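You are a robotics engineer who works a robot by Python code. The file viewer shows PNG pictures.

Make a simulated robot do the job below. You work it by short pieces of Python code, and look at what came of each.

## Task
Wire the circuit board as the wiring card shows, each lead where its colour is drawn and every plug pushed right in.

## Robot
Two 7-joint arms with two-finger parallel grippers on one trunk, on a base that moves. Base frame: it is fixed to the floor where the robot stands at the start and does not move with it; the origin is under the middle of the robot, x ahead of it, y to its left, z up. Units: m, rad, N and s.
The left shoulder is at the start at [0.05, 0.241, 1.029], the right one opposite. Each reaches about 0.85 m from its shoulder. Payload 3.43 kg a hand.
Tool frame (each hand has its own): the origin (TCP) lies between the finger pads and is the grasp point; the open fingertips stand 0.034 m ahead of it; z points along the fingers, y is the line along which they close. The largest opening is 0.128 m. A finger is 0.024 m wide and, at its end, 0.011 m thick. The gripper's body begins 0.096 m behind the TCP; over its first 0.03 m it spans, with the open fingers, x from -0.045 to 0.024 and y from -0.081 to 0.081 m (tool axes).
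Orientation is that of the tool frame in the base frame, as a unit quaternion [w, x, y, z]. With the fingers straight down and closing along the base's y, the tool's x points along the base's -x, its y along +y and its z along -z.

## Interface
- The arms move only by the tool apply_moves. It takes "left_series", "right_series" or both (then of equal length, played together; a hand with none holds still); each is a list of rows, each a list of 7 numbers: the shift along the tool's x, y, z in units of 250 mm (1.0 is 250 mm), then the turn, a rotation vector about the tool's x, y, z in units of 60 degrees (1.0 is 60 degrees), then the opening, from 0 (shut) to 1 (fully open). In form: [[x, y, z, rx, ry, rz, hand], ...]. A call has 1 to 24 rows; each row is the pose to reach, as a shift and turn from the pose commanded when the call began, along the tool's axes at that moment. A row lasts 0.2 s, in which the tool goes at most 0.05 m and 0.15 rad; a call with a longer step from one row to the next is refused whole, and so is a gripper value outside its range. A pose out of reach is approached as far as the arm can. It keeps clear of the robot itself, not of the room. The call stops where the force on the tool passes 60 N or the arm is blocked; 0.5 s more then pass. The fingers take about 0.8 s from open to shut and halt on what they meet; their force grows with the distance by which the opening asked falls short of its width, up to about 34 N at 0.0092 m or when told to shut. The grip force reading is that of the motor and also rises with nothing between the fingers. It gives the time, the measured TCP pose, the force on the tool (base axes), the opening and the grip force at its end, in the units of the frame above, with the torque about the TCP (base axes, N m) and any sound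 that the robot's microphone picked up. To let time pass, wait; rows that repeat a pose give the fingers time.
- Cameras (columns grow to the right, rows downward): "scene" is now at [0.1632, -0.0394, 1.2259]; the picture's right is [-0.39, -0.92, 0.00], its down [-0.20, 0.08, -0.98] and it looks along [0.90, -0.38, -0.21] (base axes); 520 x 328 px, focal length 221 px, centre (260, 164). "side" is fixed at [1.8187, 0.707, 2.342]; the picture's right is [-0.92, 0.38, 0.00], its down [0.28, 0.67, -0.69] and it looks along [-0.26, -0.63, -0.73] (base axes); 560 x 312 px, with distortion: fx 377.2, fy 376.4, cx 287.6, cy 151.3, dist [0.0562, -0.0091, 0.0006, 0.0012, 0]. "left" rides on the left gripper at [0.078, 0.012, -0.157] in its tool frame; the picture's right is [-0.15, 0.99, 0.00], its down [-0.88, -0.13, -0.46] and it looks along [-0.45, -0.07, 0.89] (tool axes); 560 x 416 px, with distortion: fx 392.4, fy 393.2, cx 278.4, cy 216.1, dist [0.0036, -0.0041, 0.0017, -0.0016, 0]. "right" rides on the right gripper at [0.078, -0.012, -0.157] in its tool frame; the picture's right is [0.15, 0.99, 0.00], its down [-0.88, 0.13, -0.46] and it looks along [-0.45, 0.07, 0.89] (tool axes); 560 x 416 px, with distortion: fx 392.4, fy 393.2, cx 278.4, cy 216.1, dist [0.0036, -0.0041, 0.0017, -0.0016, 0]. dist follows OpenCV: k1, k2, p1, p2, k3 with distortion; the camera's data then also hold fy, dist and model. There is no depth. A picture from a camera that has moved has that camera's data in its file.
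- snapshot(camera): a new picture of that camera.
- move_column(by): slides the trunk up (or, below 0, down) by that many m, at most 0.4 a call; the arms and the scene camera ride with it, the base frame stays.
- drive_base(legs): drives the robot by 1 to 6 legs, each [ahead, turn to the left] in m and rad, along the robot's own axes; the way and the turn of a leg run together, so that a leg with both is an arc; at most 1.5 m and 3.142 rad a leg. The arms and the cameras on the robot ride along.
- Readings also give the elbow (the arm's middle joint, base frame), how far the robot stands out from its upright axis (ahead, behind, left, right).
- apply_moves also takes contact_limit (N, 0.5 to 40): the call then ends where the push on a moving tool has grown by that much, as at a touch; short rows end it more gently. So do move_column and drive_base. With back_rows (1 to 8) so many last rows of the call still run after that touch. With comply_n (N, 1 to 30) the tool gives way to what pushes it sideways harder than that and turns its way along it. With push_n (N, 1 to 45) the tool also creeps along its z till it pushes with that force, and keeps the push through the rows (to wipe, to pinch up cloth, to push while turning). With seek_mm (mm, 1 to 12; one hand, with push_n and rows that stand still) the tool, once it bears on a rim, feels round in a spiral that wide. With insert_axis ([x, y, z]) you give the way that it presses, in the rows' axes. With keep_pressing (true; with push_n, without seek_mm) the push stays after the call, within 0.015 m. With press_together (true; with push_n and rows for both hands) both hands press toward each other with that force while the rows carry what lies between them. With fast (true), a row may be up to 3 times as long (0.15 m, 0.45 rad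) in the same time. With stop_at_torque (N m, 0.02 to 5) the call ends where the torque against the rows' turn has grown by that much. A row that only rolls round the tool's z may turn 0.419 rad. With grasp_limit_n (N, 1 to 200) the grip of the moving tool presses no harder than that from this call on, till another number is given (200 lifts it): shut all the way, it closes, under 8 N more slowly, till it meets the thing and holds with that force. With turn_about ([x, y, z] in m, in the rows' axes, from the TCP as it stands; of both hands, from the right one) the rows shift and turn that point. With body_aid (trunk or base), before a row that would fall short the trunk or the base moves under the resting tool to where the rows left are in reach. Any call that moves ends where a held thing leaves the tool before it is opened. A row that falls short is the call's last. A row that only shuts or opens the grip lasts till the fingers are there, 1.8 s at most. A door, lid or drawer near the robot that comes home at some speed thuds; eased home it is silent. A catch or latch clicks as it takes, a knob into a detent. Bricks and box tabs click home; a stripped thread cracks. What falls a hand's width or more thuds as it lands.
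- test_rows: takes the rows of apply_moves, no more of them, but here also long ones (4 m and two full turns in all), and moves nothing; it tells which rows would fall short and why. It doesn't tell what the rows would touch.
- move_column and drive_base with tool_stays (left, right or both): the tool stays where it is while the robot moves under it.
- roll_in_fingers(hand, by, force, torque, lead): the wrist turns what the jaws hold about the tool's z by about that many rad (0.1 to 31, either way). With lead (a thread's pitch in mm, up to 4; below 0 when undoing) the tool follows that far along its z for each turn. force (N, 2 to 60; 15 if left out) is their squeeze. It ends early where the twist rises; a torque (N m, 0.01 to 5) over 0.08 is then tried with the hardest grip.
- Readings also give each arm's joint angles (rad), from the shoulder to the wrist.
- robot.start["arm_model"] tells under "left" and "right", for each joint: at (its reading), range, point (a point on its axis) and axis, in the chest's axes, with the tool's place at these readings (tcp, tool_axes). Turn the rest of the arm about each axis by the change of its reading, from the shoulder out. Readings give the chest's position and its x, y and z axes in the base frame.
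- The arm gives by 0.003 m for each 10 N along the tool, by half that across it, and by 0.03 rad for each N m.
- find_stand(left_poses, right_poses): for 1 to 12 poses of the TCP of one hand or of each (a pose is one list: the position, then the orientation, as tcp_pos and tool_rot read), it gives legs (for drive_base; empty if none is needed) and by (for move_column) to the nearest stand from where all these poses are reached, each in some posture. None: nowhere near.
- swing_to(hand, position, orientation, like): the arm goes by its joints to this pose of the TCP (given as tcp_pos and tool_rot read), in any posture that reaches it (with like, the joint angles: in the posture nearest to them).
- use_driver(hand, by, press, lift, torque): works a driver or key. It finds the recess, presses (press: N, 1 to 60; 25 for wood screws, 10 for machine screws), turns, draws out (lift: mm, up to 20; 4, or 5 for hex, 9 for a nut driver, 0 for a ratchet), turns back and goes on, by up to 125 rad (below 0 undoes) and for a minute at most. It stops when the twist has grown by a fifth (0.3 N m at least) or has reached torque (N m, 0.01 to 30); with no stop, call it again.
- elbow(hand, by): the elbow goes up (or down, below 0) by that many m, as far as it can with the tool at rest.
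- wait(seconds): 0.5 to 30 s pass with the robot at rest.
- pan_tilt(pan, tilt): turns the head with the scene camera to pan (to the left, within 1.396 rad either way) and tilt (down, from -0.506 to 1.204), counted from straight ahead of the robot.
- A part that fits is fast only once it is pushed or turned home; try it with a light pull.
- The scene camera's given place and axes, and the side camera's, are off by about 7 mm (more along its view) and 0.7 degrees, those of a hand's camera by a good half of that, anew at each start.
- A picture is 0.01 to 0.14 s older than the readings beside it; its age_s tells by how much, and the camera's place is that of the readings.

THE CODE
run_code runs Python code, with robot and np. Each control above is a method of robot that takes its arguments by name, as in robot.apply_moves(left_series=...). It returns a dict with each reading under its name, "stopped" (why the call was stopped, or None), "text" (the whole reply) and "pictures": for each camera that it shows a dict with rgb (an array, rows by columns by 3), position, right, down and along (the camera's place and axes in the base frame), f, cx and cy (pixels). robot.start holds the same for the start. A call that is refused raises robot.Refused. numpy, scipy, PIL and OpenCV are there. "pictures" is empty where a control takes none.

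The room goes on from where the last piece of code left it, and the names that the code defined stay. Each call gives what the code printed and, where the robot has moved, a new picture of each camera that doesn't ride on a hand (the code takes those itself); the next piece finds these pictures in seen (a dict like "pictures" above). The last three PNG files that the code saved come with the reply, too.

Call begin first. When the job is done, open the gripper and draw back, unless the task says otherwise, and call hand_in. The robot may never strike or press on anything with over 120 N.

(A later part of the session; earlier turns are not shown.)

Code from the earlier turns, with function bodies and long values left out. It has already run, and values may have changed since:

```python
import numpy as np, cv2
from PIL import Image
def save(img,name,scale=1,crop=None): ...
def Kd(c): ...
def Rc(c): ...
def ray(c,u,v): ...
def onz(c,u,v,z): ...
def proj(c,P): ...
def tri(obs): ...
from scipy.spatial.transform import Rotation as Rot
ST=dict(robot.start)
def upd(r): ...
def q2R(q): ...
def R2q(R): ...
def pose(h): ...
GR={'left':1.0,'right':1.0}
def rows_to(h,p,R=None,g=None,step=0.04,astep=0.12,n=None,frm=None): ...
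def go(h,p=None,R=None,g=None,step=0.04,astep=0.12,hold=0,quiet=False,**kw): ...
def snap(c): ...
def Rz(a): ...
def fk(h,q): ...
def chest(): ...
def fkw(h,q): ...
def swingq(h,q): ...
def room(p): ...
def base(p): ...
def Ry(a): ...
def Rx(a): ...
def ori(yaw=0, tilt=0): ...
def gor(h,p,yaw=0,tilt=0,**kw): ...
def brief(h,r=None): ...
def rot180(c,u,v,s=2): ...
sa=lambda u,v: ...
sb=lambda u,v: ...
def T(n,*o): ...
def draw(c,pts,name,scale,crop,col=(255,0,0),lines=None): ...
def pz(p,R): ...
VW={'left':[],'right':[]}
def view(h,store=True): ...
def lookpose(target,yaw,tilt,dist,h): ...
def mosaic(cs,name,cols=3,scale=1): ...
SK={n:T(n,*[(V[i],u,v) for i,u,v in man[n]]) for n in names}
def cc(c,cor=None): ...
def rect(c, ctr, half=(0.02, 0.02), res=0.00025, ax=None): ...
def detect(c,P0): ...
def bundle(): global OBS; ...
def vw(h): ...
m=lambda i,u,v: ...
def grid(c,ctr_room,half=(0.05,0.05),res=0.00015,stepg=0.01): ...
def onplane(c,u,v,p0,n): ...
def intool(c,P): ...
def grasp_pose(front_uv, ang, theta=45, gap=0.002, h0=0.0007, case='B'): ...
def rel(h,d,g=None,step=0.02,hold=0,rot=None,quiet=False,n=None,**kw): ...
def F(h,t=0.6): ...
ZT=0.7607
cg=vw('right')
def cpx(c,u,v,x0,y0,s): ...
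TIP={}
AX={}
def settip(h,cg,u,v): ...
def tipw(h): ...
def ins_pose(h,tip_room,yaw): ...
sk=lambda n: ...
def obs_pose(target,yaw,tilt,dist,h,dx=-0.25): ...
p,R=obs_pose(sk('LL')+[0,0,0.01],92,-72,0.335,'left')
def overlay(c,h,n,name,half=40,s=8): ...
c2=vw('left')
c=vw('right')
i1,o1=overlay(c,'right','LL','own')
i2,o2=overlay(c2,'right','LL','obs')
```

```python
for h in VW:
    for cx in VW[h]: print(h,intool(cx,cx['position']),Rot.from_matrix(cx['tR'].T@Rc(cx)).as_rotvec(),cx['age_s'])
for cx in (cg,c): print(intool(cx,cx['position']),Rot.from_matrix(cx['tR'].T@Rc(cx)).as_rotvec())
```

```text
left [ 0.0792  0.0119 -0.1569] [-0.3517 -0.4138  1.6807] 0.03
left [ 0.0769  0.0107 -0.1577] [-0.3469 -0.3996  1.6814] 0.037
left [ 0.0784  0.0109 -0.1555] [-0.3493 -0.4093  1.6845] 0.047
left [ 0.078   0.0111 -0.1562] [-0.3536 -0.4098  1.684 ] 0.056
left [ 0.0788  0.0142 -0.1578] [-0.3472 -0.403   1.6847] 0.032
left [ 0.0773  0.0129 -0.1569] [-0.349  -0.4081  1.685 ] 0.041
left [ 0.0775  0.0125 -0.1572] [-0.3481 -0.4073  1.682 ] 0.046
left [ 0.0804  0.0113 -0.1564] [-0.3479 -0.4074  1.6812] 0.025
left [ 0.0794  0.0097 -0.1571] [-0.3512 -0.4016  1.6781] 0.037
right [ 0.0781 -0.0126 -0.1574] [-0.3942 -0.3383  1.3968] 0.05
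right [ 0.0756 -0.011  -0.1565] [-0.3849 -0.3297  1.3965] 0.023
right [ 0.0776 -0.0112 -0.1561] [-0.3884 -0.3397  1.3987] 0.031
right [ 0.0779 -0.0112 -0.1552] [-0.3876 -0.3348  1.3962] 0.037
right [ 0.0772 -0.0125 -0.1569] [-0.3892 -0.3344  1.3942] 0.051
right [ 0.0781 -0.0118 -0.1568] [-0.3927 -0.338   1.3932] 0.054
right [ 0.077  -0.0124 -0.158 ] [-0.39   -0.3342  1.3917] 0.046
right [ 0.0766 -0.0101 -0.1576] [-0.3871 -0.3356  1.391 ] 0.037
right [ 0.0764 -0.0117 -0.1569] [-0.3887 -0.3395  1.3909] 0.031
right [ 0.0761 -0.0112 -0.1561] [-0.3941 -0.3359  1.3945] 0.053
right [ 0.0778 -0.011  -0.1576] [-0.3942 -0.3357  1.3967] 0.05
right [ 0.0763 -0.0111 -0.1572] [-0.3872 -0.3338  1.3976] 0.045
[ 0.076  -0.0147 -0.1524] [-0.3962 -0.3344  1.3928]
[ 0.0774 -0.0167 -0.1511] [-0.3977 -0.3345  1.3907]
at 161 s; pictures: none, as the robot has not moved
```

```python
def diff(own_tip,own_s,obs_tip,obs_s):
    a=tri([cpx(c,*own_tip,*o1),cpx(c2,obs_tip[0]-640,obs_tip[1],*o2)])
    b=tri([cpx(c,*own_s,*o1),cpx(c2,obs_s[0]-640,obs_s[1],*o2)])
    d=room(b[0]-a[0]);print('tip',room(a[0]),a[1],'socket',room(b[0]),b[1],'socket-tip',d);return d
d=diff((297,394),(323,256),(954,272),(957,373))
r=rel('right',[d[0],d[1],-0.009],step=0.004,hold=1)
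def look2(h,n):
    global c,c2,o1,o2
    o='left' if h=='right' else 'right'
    c2=vw(o);c=vw(h)
    i1,o1=overlay(c,h,n,'own');i2,o2=overlay(c2,h,n,'obs')
    save(np.hstack([i1,i2]),'a.png')
look2('right','LL')
```

```text
tip [ 1.8367 -0.9925  0.8018] [0.0003, 0.0003] socket [ 1.8378 -0.9916  0.7904] [0.0003, 0.0003] socket-tip [ 0.0011  0.0008 -0.0113]
right t 162.2 p [ 1.8106 -0.9905  0.8387] z [ 0.7015 -0.0009 -0.7127] y [0.0024 1.     0.0011] F [0.5 0.4 0. ] w 0.0098 gf 33.9 q [1.843, 0.354, -2.236, 1.89, -2.405, 1.052, -1.201] elb [ 1.586 -1.231  1.179] stop None
own origin 248 112 tip px (321, 358) socket px (336, 290)
obs origin 241 88 tip px (320, 305) socket px (328, 350)
at 163 s; pictures: scene, side, a.png
```

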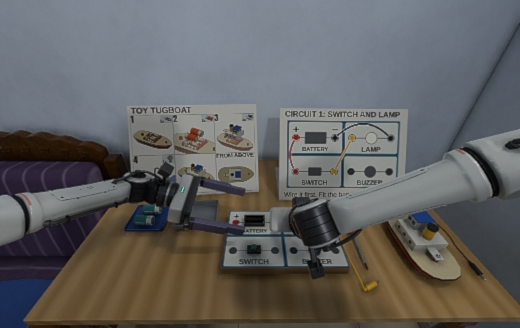

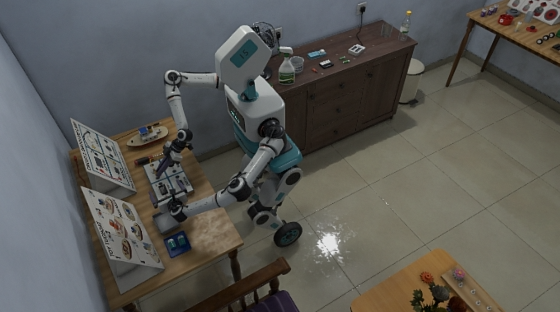

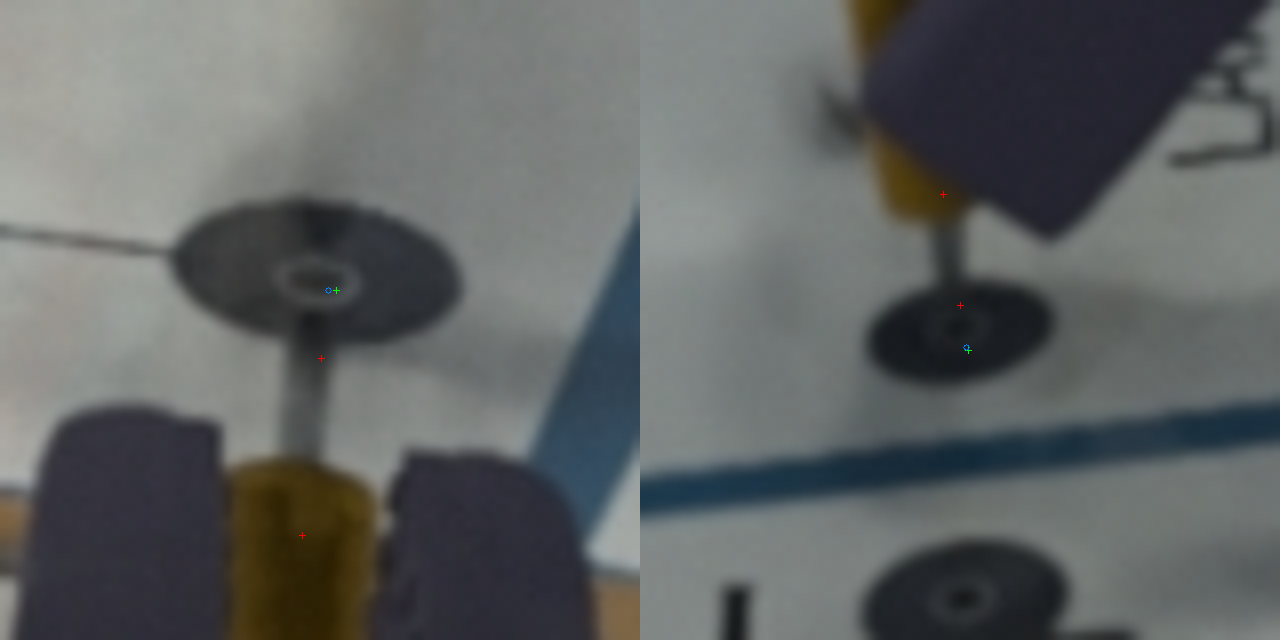

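```python
def creep(h,n,dz=0.001,fmax=8,z0=None):
    for i in range(n):
        r=rel(h,[0,0,-dz],quiet=True,hold=2)
        f=room(ST[h+'_ft_force']);ex=[l for l in r['text'].split('\n') if 'sound' in l or 'click' in l]
        print(i,tipw(h)[0],f.round(1),ST[h+'_moment'],ST[h+'_width'],ex,r['stopped'])
        if f[2]>fmax or r['stopped']:break
creep('right',10,0.001,6)
look2('right','LL')
```

```text
0 [ 1.8378 -0.9899  0.7934] [ 0.4 -0.1  0. ] [-0.01, -0.05, -0.02] 0.0098 [] None
1 [ 1.8373 -0.9899  0.7937] [-0.3  0.3 -0.8] [-0.01, 0.01, 0.01] 0.0098 [] None
2 [ 1.836  -0.991   0.7915] [0.8 0.4 0. ] [0.0, 0.02, -0.02] 0.0098 [] None
3 [ 1.8375 -0.9901  0.7909] [-0.6 -0.   0.2] [0.0, 0.02, 0.0] 0.0098 [] None
4 [ 1.8376 -0.9894  0.7891] [-0.1  0.4  0.8] [0.02, 0.02, 0.01] 0.0098 [] None
5 [ 1.8371 -0.9898  0.7887] [-0.4  0.3  0.4] [0.01, -0.02, 0.01] 0.0098 [] None
6 [ 1.8376 -0.9888  0.7888] [-0.5 -0.6  1.5] [0.01, -0.02, 0.0] 0.0098 [] None
7 [ 1.837  -0.9889  0.7867] [ 0.1 -0.2  2.6] [0.0, -0.08, 0.02] 0.0098 [] None
8 [ 1.8377 -0.99    0.7847] [-1.7 -0.6  0.7] [0.0, -0.01, 0.02] 0.0098 [] None
9 [ 1.8376 -0.9899  0.7844] [-0.3 -0.2  1.8] [0.0, -0.02, 0.01] 0.0098 [] None
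own origin 247 117 tip px (330, 303) socket px (323, 359)
obs origin 241 93 tip px (327, 347) socket px (326, 311)
at 171 s; pictures: scene, side, a.png
```

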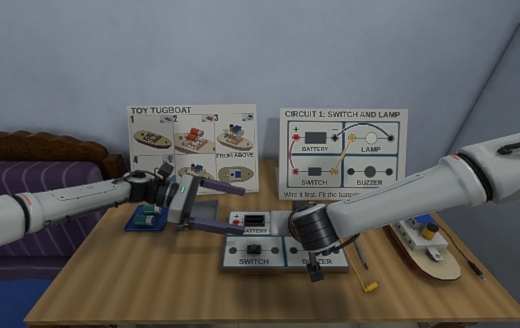

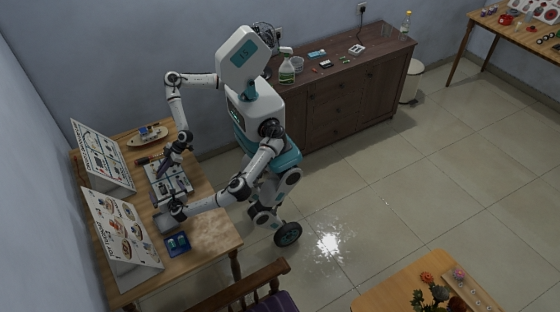

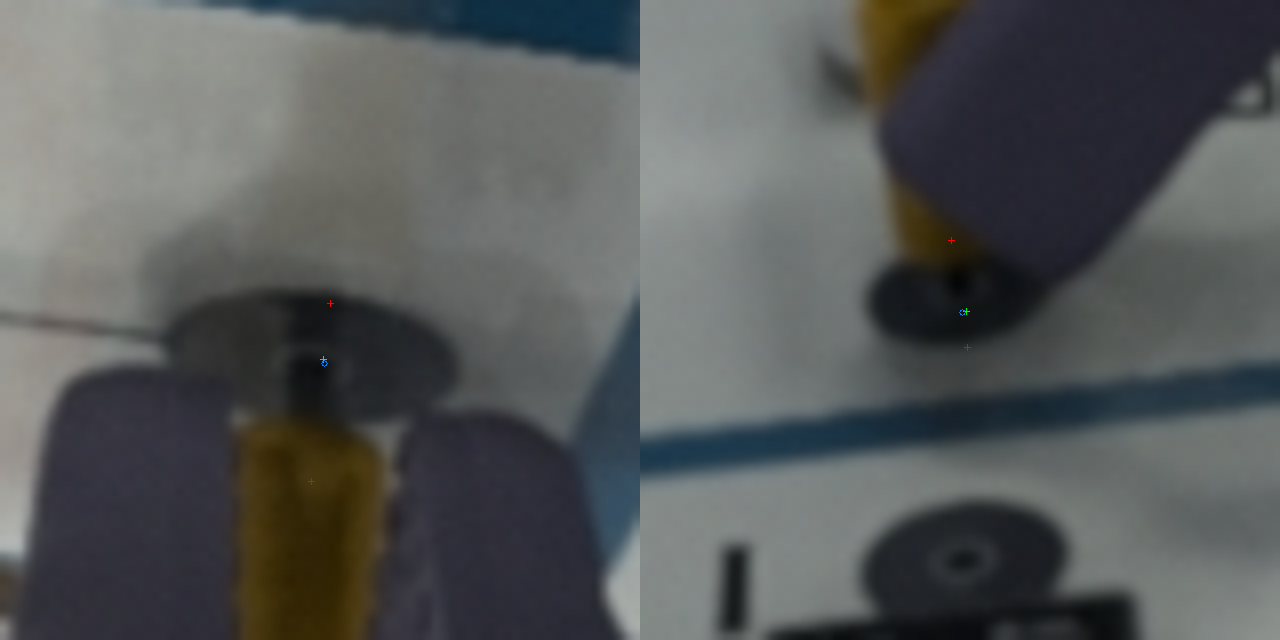

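```python
creep('right',10,0.001,14)
look2('right','LL')
```

```text
0 [ 1.8361 -0.9902  0.7852] [-0.2 -0.2  2.1] [0.02, -0.05, 0.01] 0.0098 [] None
1 [ 1.8372 -0.9902  0.7832] [-0.3  0.2  3.5] [-0.01, -0.17, 0.0] 0.0098 [] None
2 [ 1.8372 -0.9902  0.783 ] [-0.3 -0.3  4.4] [-0.01, -0.11, -0.01] 0.0098 [] None
3 [ 1.8362 -0.9894  0.7832] [-2.3 -0.9  5.4] [-0.03, -0.07, 0.0] 0.0098 [] None
4 [ 1.8361 -0.9895  0.7829] [-1.8 -1.4  6.6] [0.0, -0.09, -0.03] 0.0098 [] None
5 [ 1.8376 -0.9901  0.7832] [-2.  -1.7  7.8] [-0.07, -0.08, -0.04] 0.0098 [] None
6 [ 1.8365 -0.9899  0.7806] [-2.2 -0.9  5.3] [-0.01, -0.06, -0.03] 0.0098 [] None
7 [ 1.8365 -0.9899  0.7802] [-2.8 -0.2  5.8] [-0.02, -0.06, -0.02] 0.0098 [] None
8 [ 1.8373 -0.9897  0.7785] [-0.4 -1.2  5.5] [0.0, -0.13, -0.03] 0.0098 [] None
9 [ 1.8373 -0.9899  0.7782] [-0.6 -1.   7.3] [0.02, -0.14, 0.03] 0.0098 [] None
own origin 244 122 tip px (339, 255) socket px (321, 400)
obs origin 242 96 tip px (335, 366) socket px (324, 281)
at 180 s; pictures: scene, side, a.png
```

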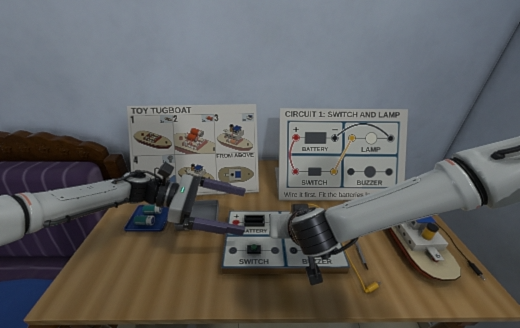

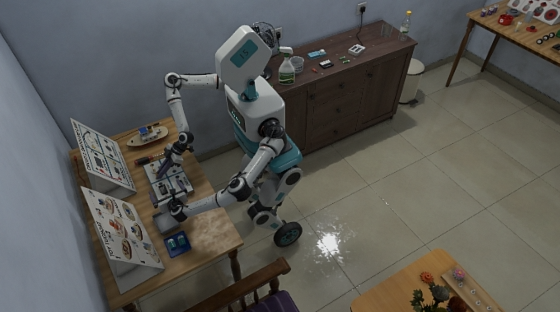

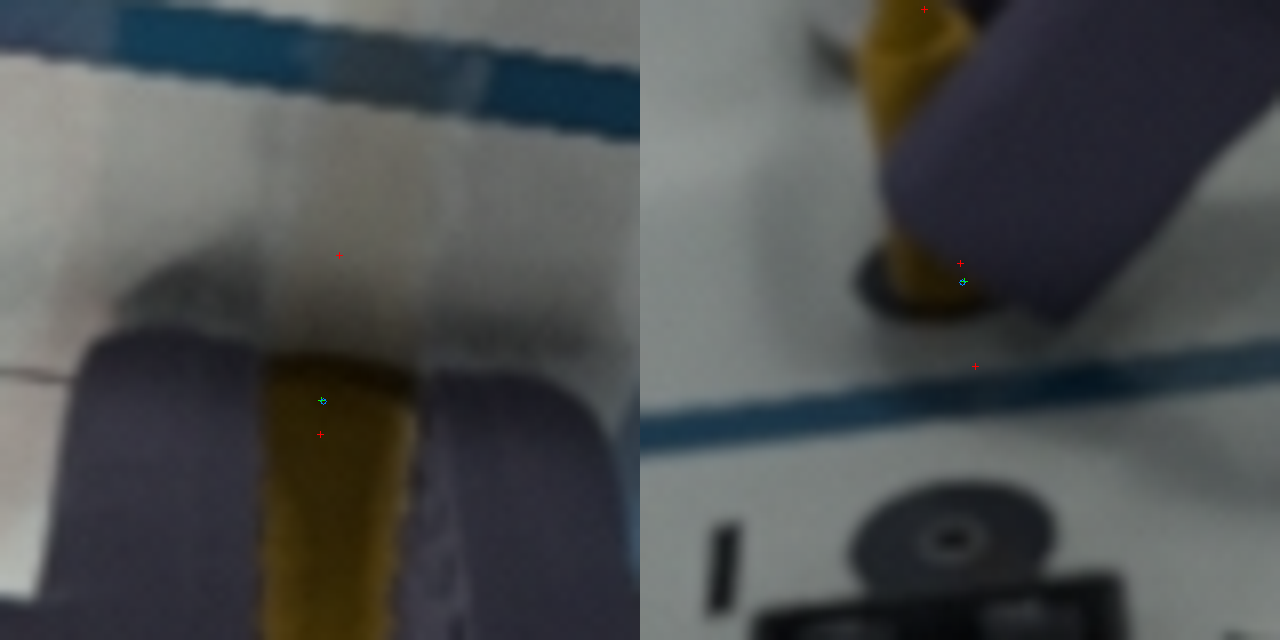

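```python
creep('right',8,0.001,15)
look2('right','LL')
print(ST['text'])
```

```text
0 [ 1.8373 -0.9897  0.7782] [-2.7 -1.7  7.7] [-0.05, -0.06, -0.03] 0.0098 [] None
1 [ 1.8374 -0.9897  0.7781] [-3.6 -1.4  9.6] [-0.04, -0.13, -0.03] 0.0098 [] None
2 [ 1.8373 -0.9897  0.7781] [-3.9 -1.2 11.3] [-0.03, -0.11, -0.09] 0.0098 [] None
3 [ 1.8374 -0.9896  0.7781] [-4.6 -2.6 13.2] [-0.05, -0.13, -0.07] 0.0098 [] None
4 [ 1.8374 -0.9897  0.7782] [-4.3 -1.1 15.2] [-0.02, -0.14, -0.05] 0.0098 [] None
own origin 246 123 tip px (337, 259) socket px (319, 402)
obs origin 240 97 tip px (333, 373) socket px (324, 287)
time: 183.0
left_tcp_pos: [1.9252, -0.5767, 0.8568]
left_tool_rot: [0.377, 0.619, -0.522, 0.45]
left_ft_force: [0.4, -0.5, -0.3]
left_mean force: [-0.1, -0.27, 0.08]
left_moment: [0.0, 0.03, -0.01]
left_width: 0.1279
left_grasp_force: 0.1
left_joint angles: [1.372, 0.562, -1.859, 1.005, -0.051, 1.004, -1.88]
left_elbow: [1.6235, -0.2866, 1.0538]
right_tcp_pos: [1.9283, -0.7332, 0.8225]
right_tool_rot: [0.385, -0.062, 0.92, 0.026]
right_ft_force: [-4.1, -1.7, 15.2]
right_mean force: [-4.86, -1.83, 14.76]
right_moment: [-0.02, -0.14, -0.05]
right_width: 0.0098
right_grasp_force: 34.0
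right_joint angles: [1.794, 0.344, -2.248, 1.873, -2.47, 1.058, -1.166]
right_elbow: [1.742, -0.9979, 1.1637]
right joints allow a turn about the tool's z of: [4.887, -2.094]
trunk travel left (down, up): [-0.279, 0.122]
robot x, y, heading: [1.36, -0.7154, 0.133]
stands out: [0.66, 0.28, 0.457, 0.398]
chest position: [1.3574, -0.7159, 1.11]
chest axes: [[0.9911, 0.1333, 0.0018], [-0.1333, 0.9911, -0.0001], [-0.0018, -0.0001, 1.0]]
head pan, tilt: [0.0, 0.599]
at 184 s; pictures: scene, side, a.png
```

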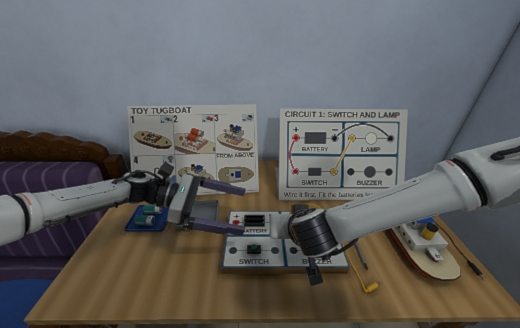

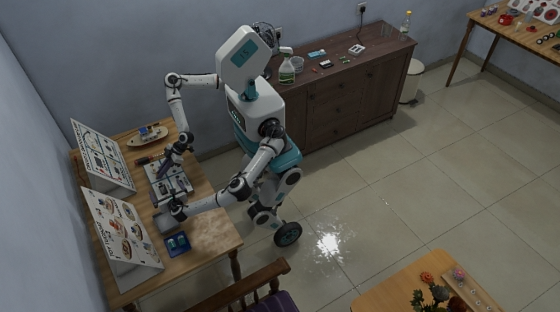

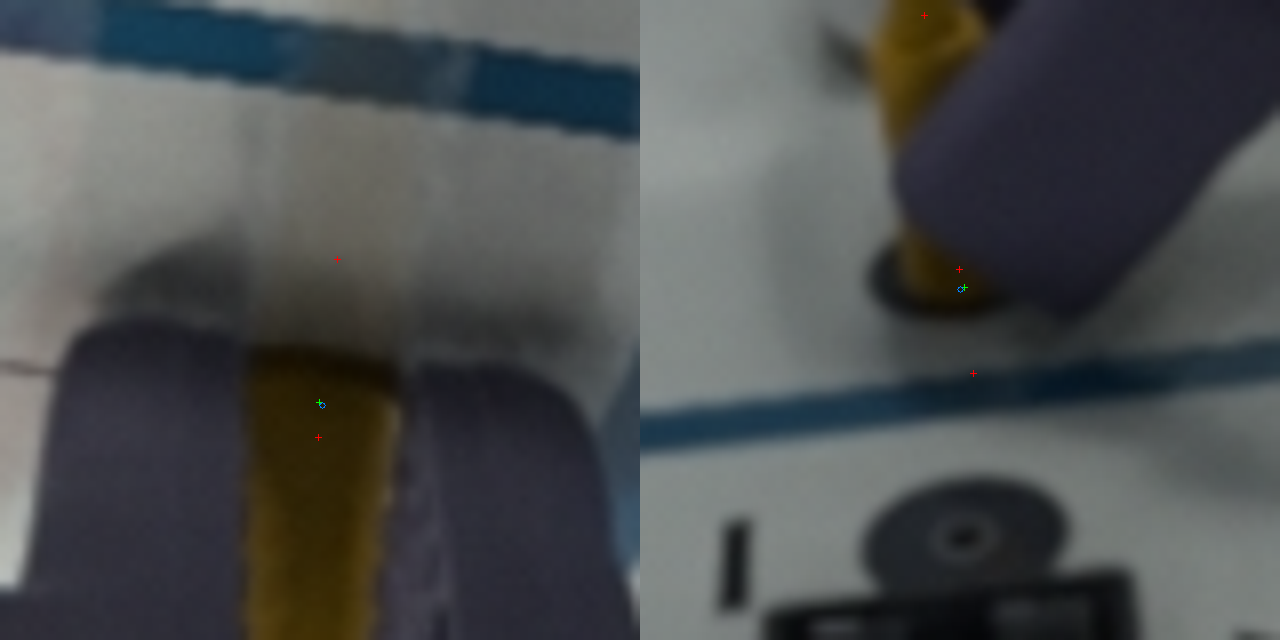

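```python
def unload(h):
    for i in range(8):
        f=room(ST[h+'_mean force']) if h+'_mean force' in ST else room(ST[h+'_ft_force'])
        if f[2]<1.5:break
        rel(h,[0,0,min(0.004,max(0.001,f[2]*0.0004))],quiet=True,hold=1);upd(robot.wait(seconds=0.5))
        print('unload',tipw(h)[0],room(ST[h+'_mean force']))
unload('right')
rel('right',[0,0,0],g=0.2,hold=1)
z=room(pose('right')[1][:,2])
rel('right',-z*0.035,step=0.01)
c=vw('right');c2=vw('left');mosaic([c,c2],'a.png',2,1.6)
```

```text
unload [ 1.8374 -0.9899  0.7781] [-0.997  -1.4474  7.4   ]
unload [ 1.8373 -0.9897  0.7782] [-0.2538  0.1359  2.44  ]
unload [ 1.8373 -0.9898  0.7781] [ 0.9561 -0.0208  0.47  ]
right t 188.1 p [ 1.8106 -0.9897  0.8228] z [ 0.7028 -0.0003 -0.7114] y [0.0006 1.     0.0002] F [ 0.2 -0.3 -0.5] w 0.0259 gf 0.0 q [1.801, 0.346, -2.244, 1.873, -2.449, 1.052, -1.178] elb [ 1.591 -1.229  1.166] stop None
right t 189.3 p [ 1.786  -0.9912  0.8478] z [ 0.7028  0.0016 -0.7113] y [-0.0002  1.      0.0021] F [-1.  -0.2  0.7] w 0.0259 gf 0.0 q [1.864, 0.379, -2.222, 1.995, -2.417, 1.119, -1.161] elb [ 1.583 -1.235  1.184] stop None
at 190 s; pictures: scene, side, a.png
```

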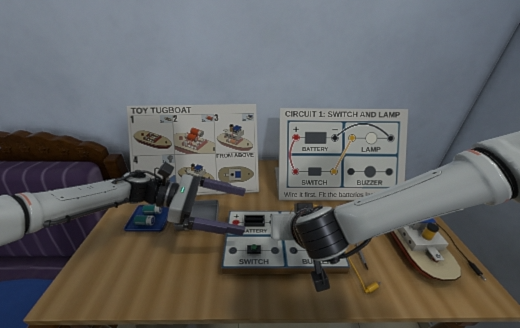

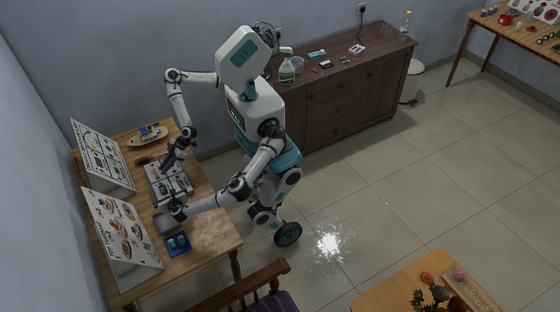

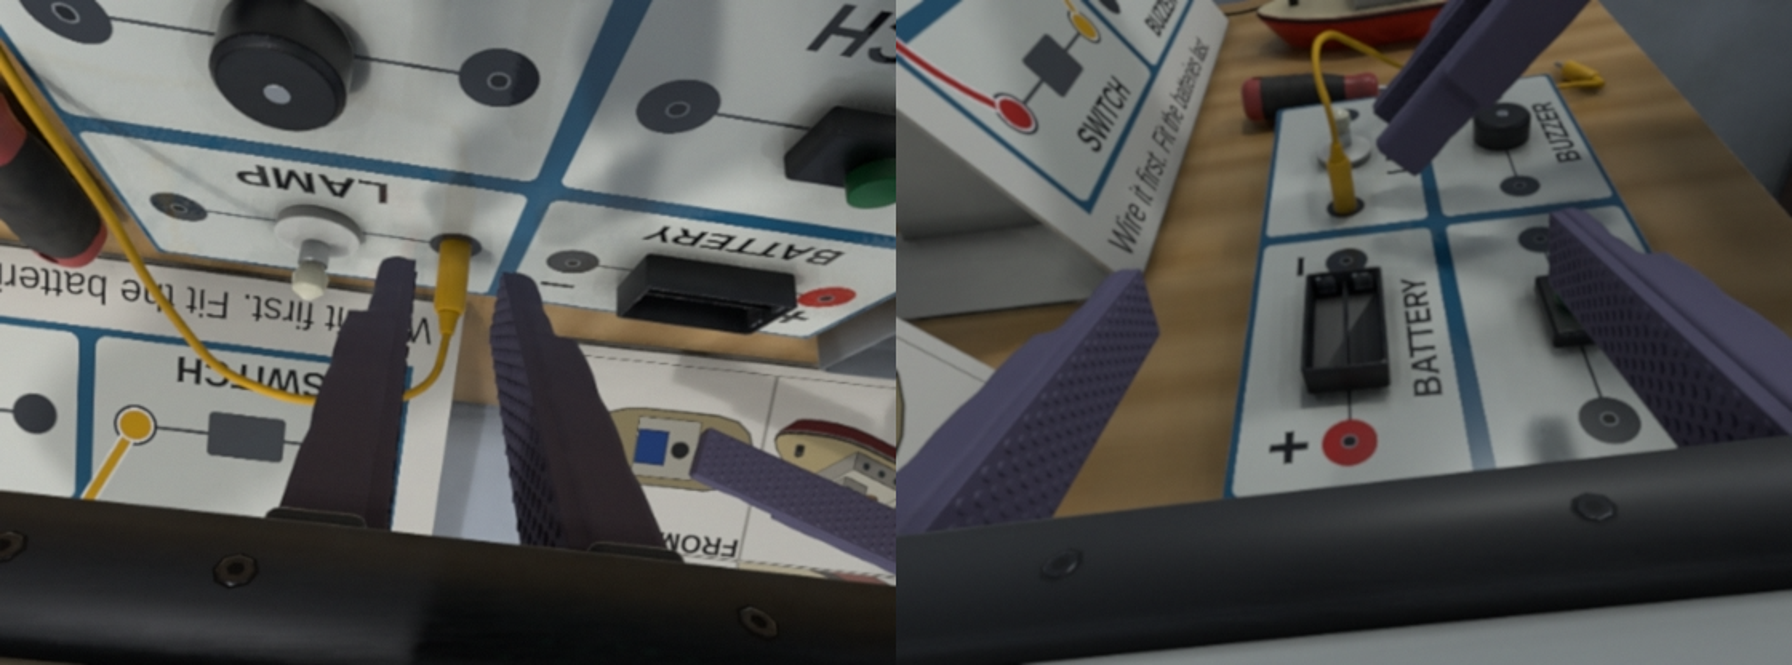

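```python
rel('right',[-0.04,0,0.09],quiet=True)
rel('left',[-0.08,0.15,0.10],quiet=True)
gor('right',[1.70,-1.05,0.97],-45,0,g=0.6,quiet=True)
p,R=lookpose([1.70,-1.15,0.77],-100,-20,0.33,'right');print(room(p))
go('right',p,R)
c=vw('right');save(c['rgb'],'a.png',2);save(grid(c,[1.70,-1.16,ZT+0.006],(0.07,0.07)),'b.png')
```

```text
[ 1.6897 -1.1825  0.9251]
right t 199.2 p [ 1.6909 -1.1843  0.9263] z [ 0.0587  0.335  -0.9404] y [ 0.9844 -0.1761 -0.0013] F [-0.  -0.1  0.5] w 0.077 gf 0.0 q [2.033, 1.19, -2.019, 1.85, -1.162, 1.271, -0.827] elb [ 1.417 -1.42   1.162] stop None
at 200 s; pictures: scene, side, a.png, b.png
```

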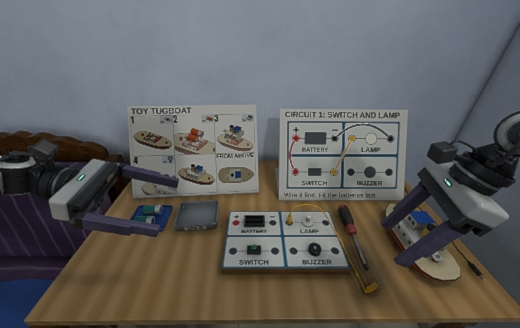

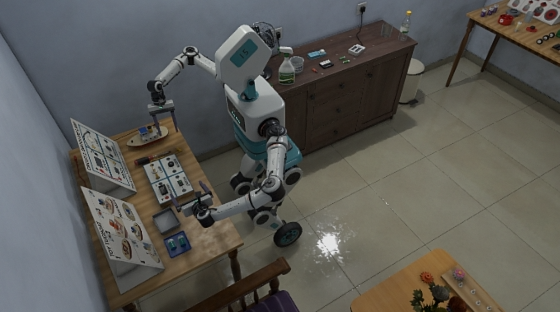

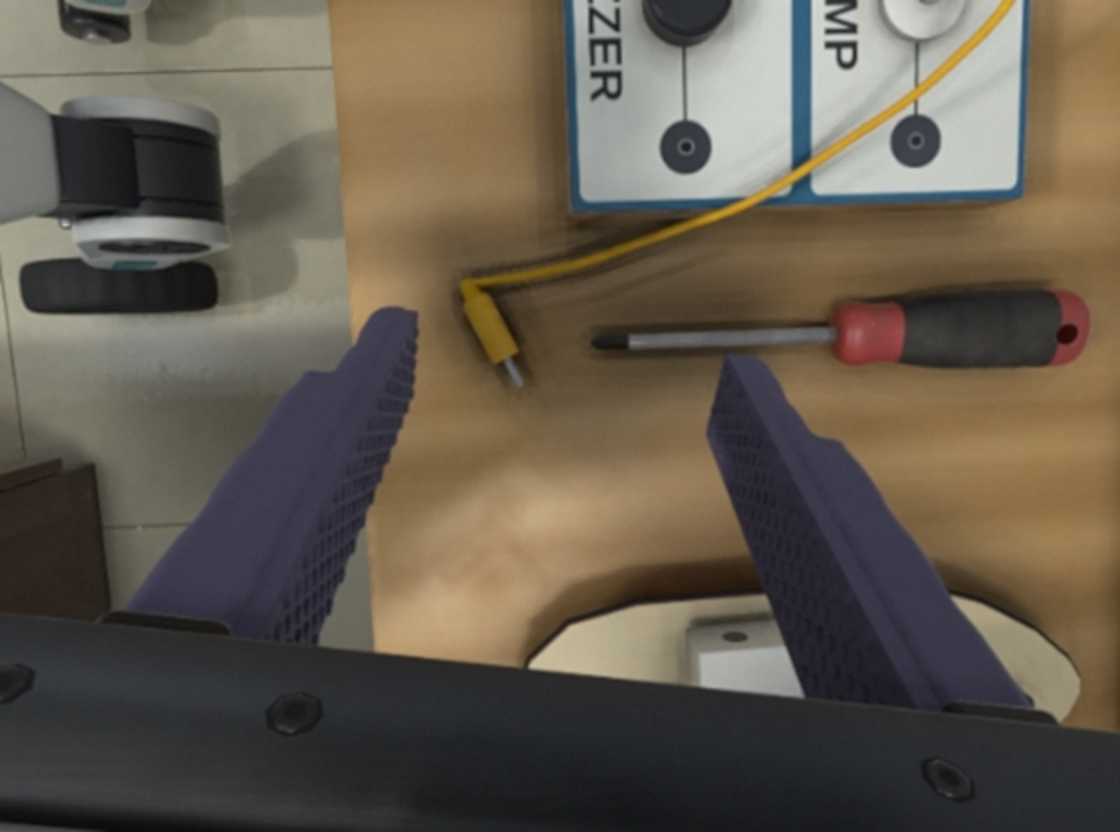

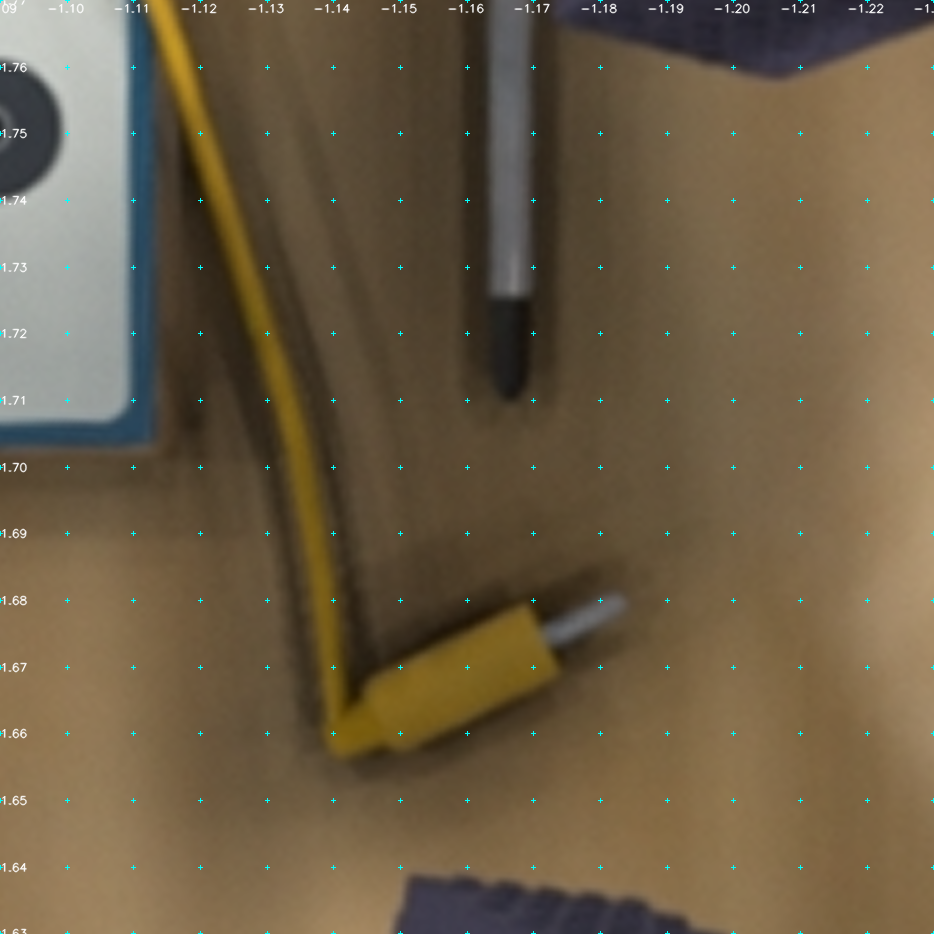

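```python
gor('right',[1.70,-1.30,1.02],-90,-20,quiet=True)
pg,Rg=grasp_pose([1.674,-1.171],-63);print(pg)
gor('left',[1.63,-0.90,0.95],110,-50,g=0.2,quiet=True)
go('left',base(pg+[0,0,0.08]),Rg,quiet=True)
r=go('left',base(pg+[0,0,0.018]),Rg,step=0.02)
c=vw('left')
save(c['rgb'],'a.png',2);save(grid(c,[1.67,-1.16,ZT+0.006],(0.045,0.04)),'b.png')
```

```text
[ 1.6585 -1.1406  0.7936]
left t 208.1 p [ 1.6585 -1.1425  0.8109] z [ 0.3176 -0.6373 -0.7021] y [-0.8936 -0.4488  0.0032] F [-0.1  0.4  0. ] w 0.0257 gf 0.0 q [1.566, -0.152, -2.004, 1.566, 0.761, -0.609, -1.967] elb [ 1.604 -0.719  1.1  ] stop None
at 209 s; pictures: scene, side, a.png, b.png
```

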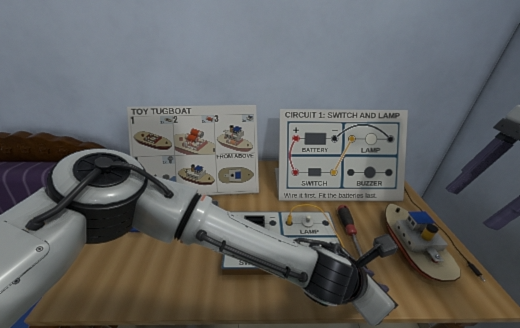

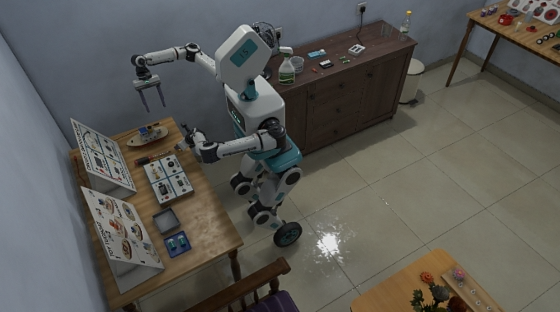

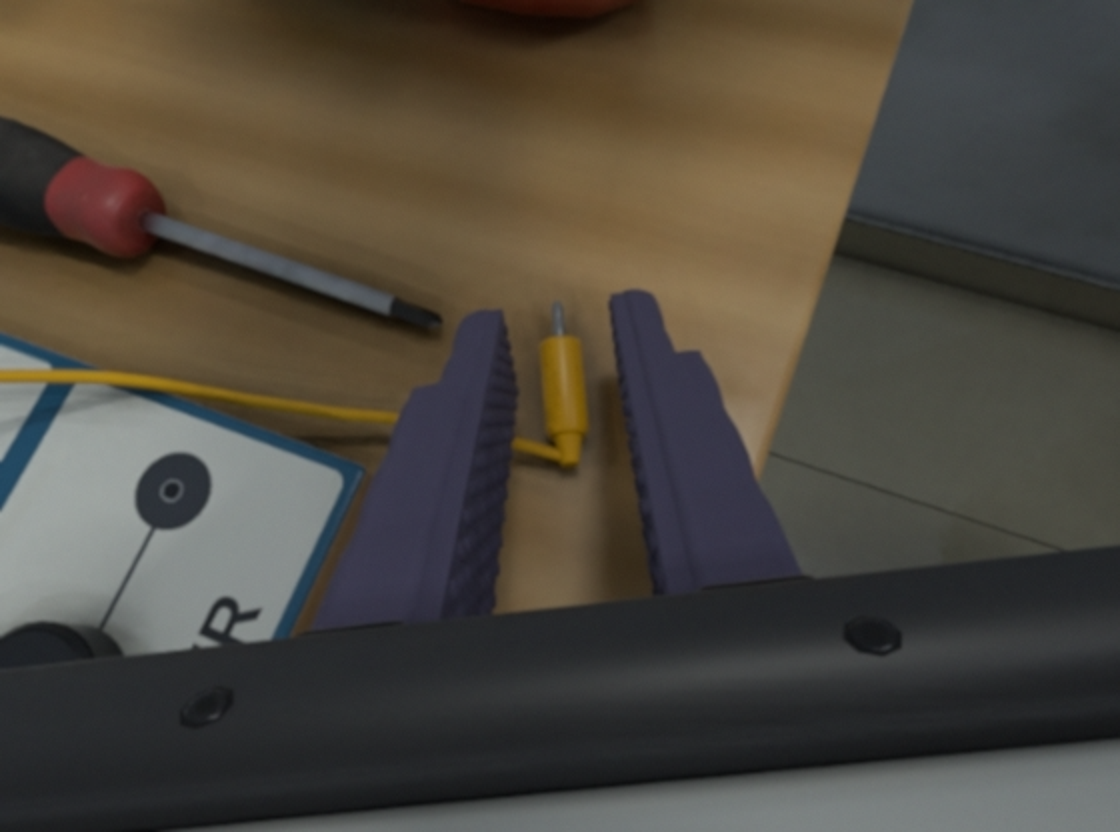

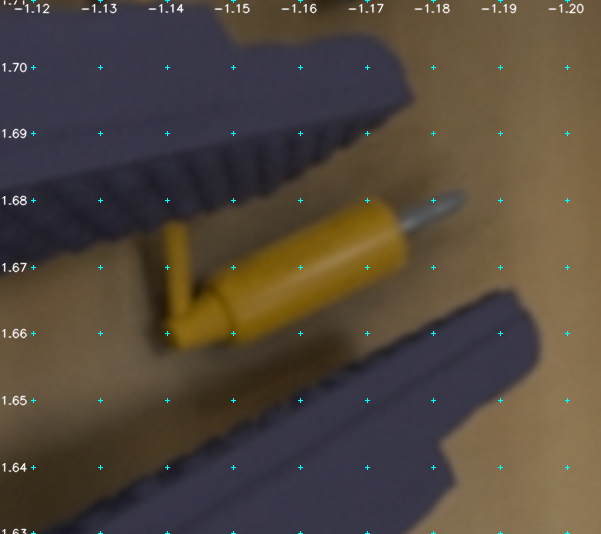

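```python
MT={}
for h in VW:
    MT[h]=(np.mean([intool(x,x['position']) for x in VW[h]],0),Rot.from_matrix([x['tR'].T@Rc(x) for x in VW[h]]).mean().as_matrix())
print(MT)
def vw(h):
    c=view(h,False);t,Rm=MT[h]
    c['tR']=Rc(c)@Rm.T;c['tp']=np.array(c['position'])-c['tR']@t
    return cc(c)
def grasp_from(h,c,tip_uv,tail_uv,theta=45,gap=0.0025):
    a=np.array(tip_uv)-np.array(tail_uv);a/=np.linalg.norm(a);ang=np.degrees(np.arctan2(a[1],a[0]))
    pg,Rg=grasp_pose(np.array(tip_uv)-0.013*a,ang,theta,gap)
    d=pg-room(c['tp']);rv=np.degrees(room(Rot.from_matrix(Rg@c['tR'].T).as_rotvec()))
    print('ang',ang,'d',d,'rot',rv)
    rel(h,[d[0],d[1],min(0,d[2]+0.004)],rot=rv,step=0.008,hold=1,quiet=True)
    r=rel(h,[0,0,-0.008],step=0.0007,contact_limit=2.5)
    return r
tmp=c
c=vw('left')
save(grid(c,[1.67,-1.16,ZT+0.006],(0.045,0.04)),'b.png')
r=grasp_from('left',c,[1.6805,-1.1847],[1.660,-1.1415])
print(F('left'))
c=vw('left');save(c['rgb'],'a.png',3,(160,100,400,310))
```

```text
{'left': (array([ 0.0784,  0.0117, -0.1569]), array([[-0.147 , -0.8803, -0.451 ],
       [ 0.9891, -0.1304, -0.0678],
       [ 0.0009, -0.4561,  0.8899]])), 'right': (array([ 0.0771, -0.0115, -0.1569]), array([[ 0.147 , -0.8806, -0.4504],
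       [ 0.9891,  0.1307,  0.0672],
       [-0.0003, -0.4554,  0.8903]]))}
ang -64.6139284655164 d [ 0.0026  0.0014 -0.0171] rot [ 0.2661  0.0134 -1.4953]
left t 212.8 p [ 1.661  -1.1394  0.7928] z [ 0.306  -0.634  -0.7102] y [-0.9021 -0.4314 -0.0036] F [ 0.5  0.8 -0.1] w 0.0257 gf 0.0 q [1.538, -0.157, -2.037, 1.529, 0.75, -0.565, -1.993] elb [ 1.605 -0.723  1.095] stop stopped in row 12 (left hand): the force on the tool changed by as much as was asked; the commanded pose now lies on the row's line, as far along as the tool got
   > stopped in row 12 (left hand): the force on the tool changed by as much as was asked; the commanded pose now lies on the row's line, as far along as the tool got
[ 0.5807 -0.181  -0.1   ]
at 214 s; pictures: scene, side, b.png, a.png
```

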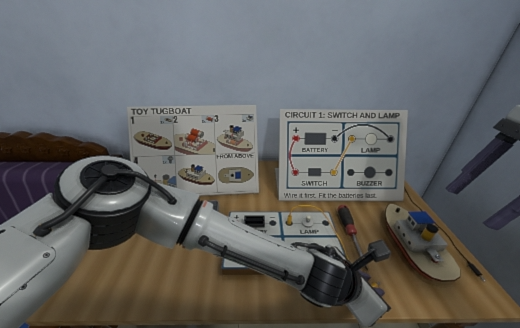

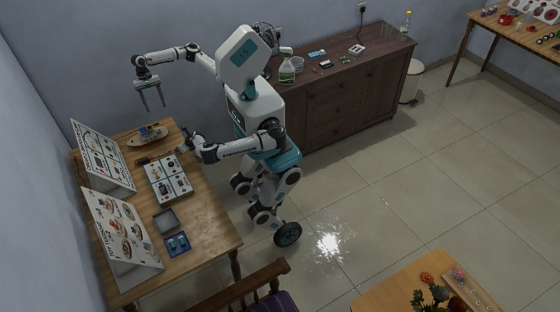

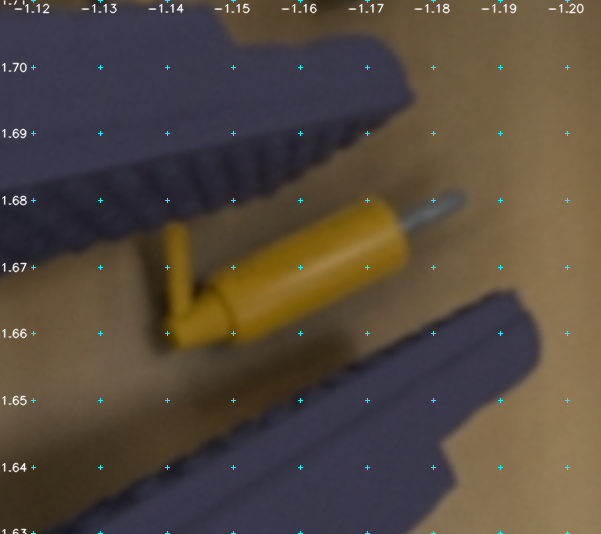

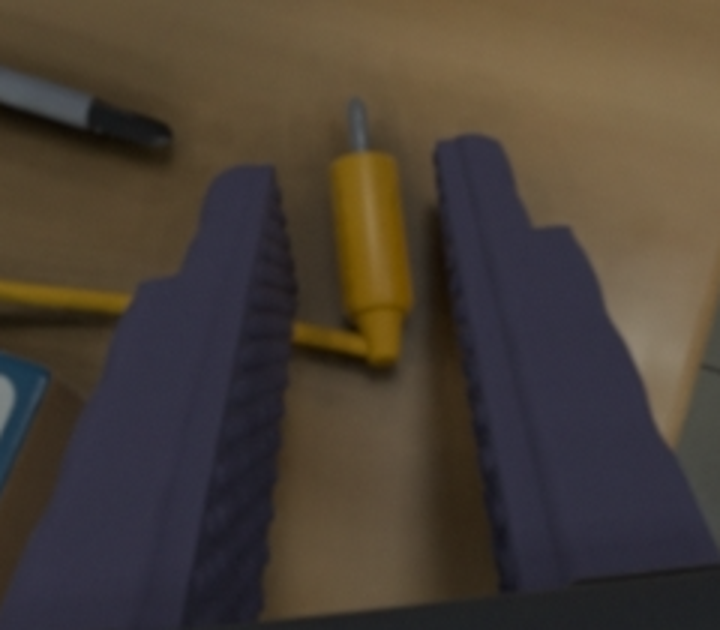

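```python
rel('left',[0,0,0.0004],quiet=True)
r=rel('left',[0,0,0],g=0.0,hold=1)
cg=vw('left')
r=rel('left',[0,0,0.04],step=0.01)
c=vw('left')
save(np.hstack([cg['rgb'][100:310,160:400],c['rgb'][100:310,160:400]]),'a.png',3)
```

```text
left t 215.2 p [ 1.661  -1.1396  0.793 ] z [ 0.306  -0.6365 -0.708 ] y [-0.9027 -0.4304 -0.0032] F [-0.2 -0.5  0.4] w 0.0104 gf 34.1 q [1.538, -0.157, -2.037, 1.529, 0.75, -0.565, -1.993] elb [ 1.605 -0.723  1.095] stop None
left t 217.1 p [ 1.6596 -1.1405  0.8324] z [ 0.3033 -0.636  -0.7096] y [-0.9042 -0.4271 -0.0037] F [0.2 0.3 0.4] w 0.0104 gf 33.6 q [1.646, -0.145, -2.002, 1.59, 0.86, -0.583, -2.016] elb [ 1.602 -0.716  1.126] stop None
at 218 s; pictures: scene, side, a.png
```

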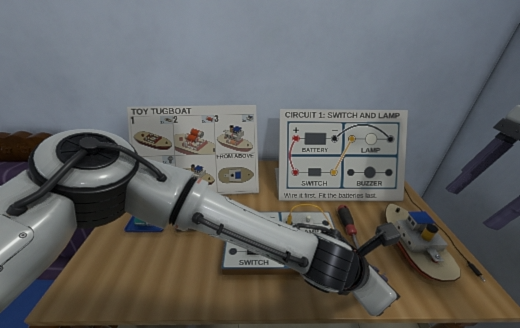

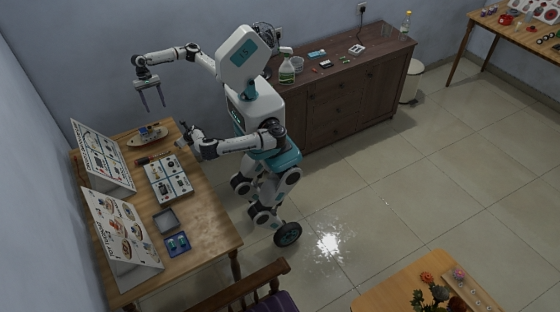

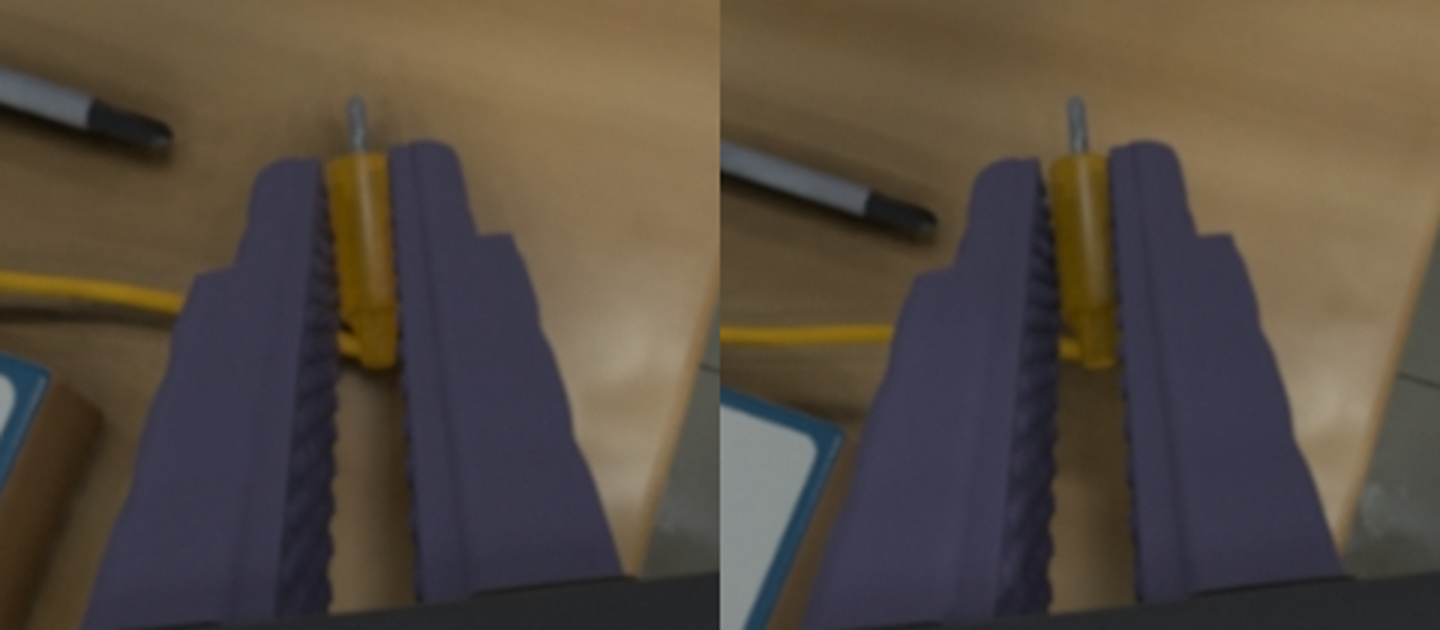

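```python
settip('left',*cpx(cg,357,96,160,100,3))
def path_rows(h,wps,step=0.03,astep=0.14):
    p0,R0=pose(h);rows=[];pa,Ra=p0,R0
    for p,R in wps:
        rv=Rot.from_matrix(Ra.T@R).as_rotvec();n=max(1,int(np.ceil(np.linalg.norm(p-pa)/step)),int(np.ceil(np.linalg.norm(rv)/astep)))
        for i in range(1,n+1):
            pi=pa+(p-pa)*i/n;Ri=Ra@Rot.from_rotvec(rv*i/n).as_matrix()
            rows.append([*map(float,R0.T@(pi-p0)/0.25),*map(float,Rot.from_matrix(R0.T@Ri).as_rotvec()/(np.pi/3)),float(GR[h])])
        pa,Ra=p,R
    return rows
def test(h,wps,**k):
    rows=path_rows(h,wps,step=0.1,astep=0.3);t=robot.test_rows(**{h+'_series':rows})['text'];print(len(rows),t);return t.startswith('every')
for yaw in (0,20,40):
    pe,Re=ins_pose('left',sk('SR')+[0,0,0.04],yaw)
    test('left',[(base([1.67,-1.05,0.89]),ori(90,-25)),(base([1.70,-0.99,0.89]),ori(50,10)),(pe,Re)])
    test('left',[(base([1.67,-1.0,0.89]),ori(100,-45)),(base([1.70,-0.97,0.89]),ori(60,0)),(pe,Re)])
```

```text
tip tool [0.0163 0.0004 0.0532]
axis [0.7089 0.     0.7053]
10 left hand would fall short: row 2, 3, 4, 5, 6, 7, 8, 9, 10 (row 2: joint 7 at its end (1 is at the shoulder); short by 0.036 m and 0.192 rad; another posture of the arm reaches the last pose; with body_aid the robot looks for a place from which the rows are in reach)
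11 every row is in reach
9 left hand would fall short: row 2, 3, 4, 5, 6, 7, 8, 9 (row 2: joint 7 at its end (1 is at the shoulder); short by 0.036 m and 0.192 rad; another posture of the arm reaches the last pose; with body_aid the robot looks for a place from which the rows are in reach)
10 every row is in reach
9 left hand would fall short: row 2, 3, 4, 5, 6, 7, 8, 9 (row 2: joint 7 at its end (1 is at the shoulder); short by 0.036 m and 0.192 rad; the last pose is in reach with the trunk moved by -0.05 m; with body_aid the robot looks for a place from which the rows are in reach)
9 every row is in reach
at 218 s; pictures: scene, side
```

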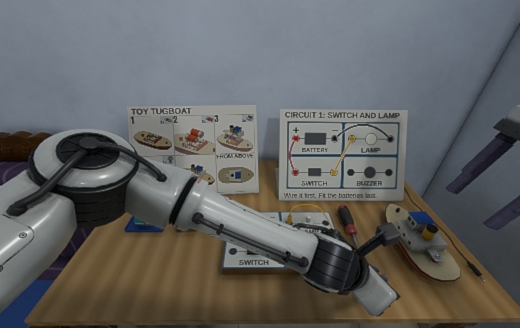

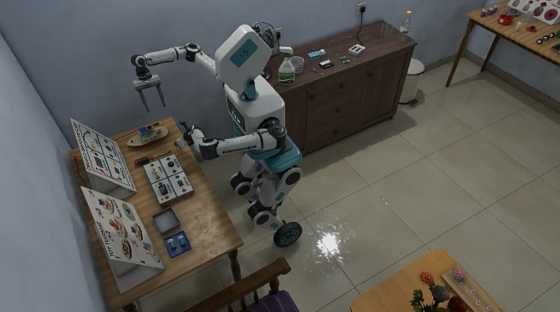

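```python
go('left',base([1.67,-1.0,0.89]),ori(100,-45),step=0.015,astep=0.08)
go('left',base([1.70,-0.97,0.89]),ori(60,0),step=0.015,astep=0.08)
pe,Re=ins_pose('left',sk('SR')+[0,0,0.04],0)
go('left',pe,Re,step=0.015,astep=0.08)
c=vw('left');c2=vw('right');mosaic([c,c2],'a.png',2,1.6)
```

```text
left t 220.3 p [ 1.672  -0.9996  0.8911] z [ 0.1283 -0.695  -0.7074] y [-0.9834 -0.1817  0.0001] F [-0.7 -0.1 -0.8] w 0.0104 gf 33.6 q [2.189, 0.07, -2.461, 1.894, 1.232, 0.119, -2.323] elb [ 1.563 -0.645  1.277] stop None
left t 225.7 p [ 1.6975 -0.9709  0.889 ] z [-0.0008  0.0063 -1.    ] y [-0.8622  0.5066  0.0039] F [-0.  -0.1  0.5] w 0.0104 gf 33.8 q [1.995, -0.14, -2.105, 1.302, -0.96, 1.18, -0.899] elb [ 1.585 -0.718  1.231] stop None
left t 229.4 p [ 1.7224 -0.9448  0.8776] z [ 0.7075 -0.0019 -0.7067] y [-0.0035  1.     -0.0062] F [-0.4 -0.9 -0.2] w 0.0104 gf 34.0 q [2.065, -0.162, -2.192, 1.883, -2.063, 1.154, -0.887] elb [ 1.574 -0.718  1.244] stop None
at 230 s; pictures: scene, side, a.png
```

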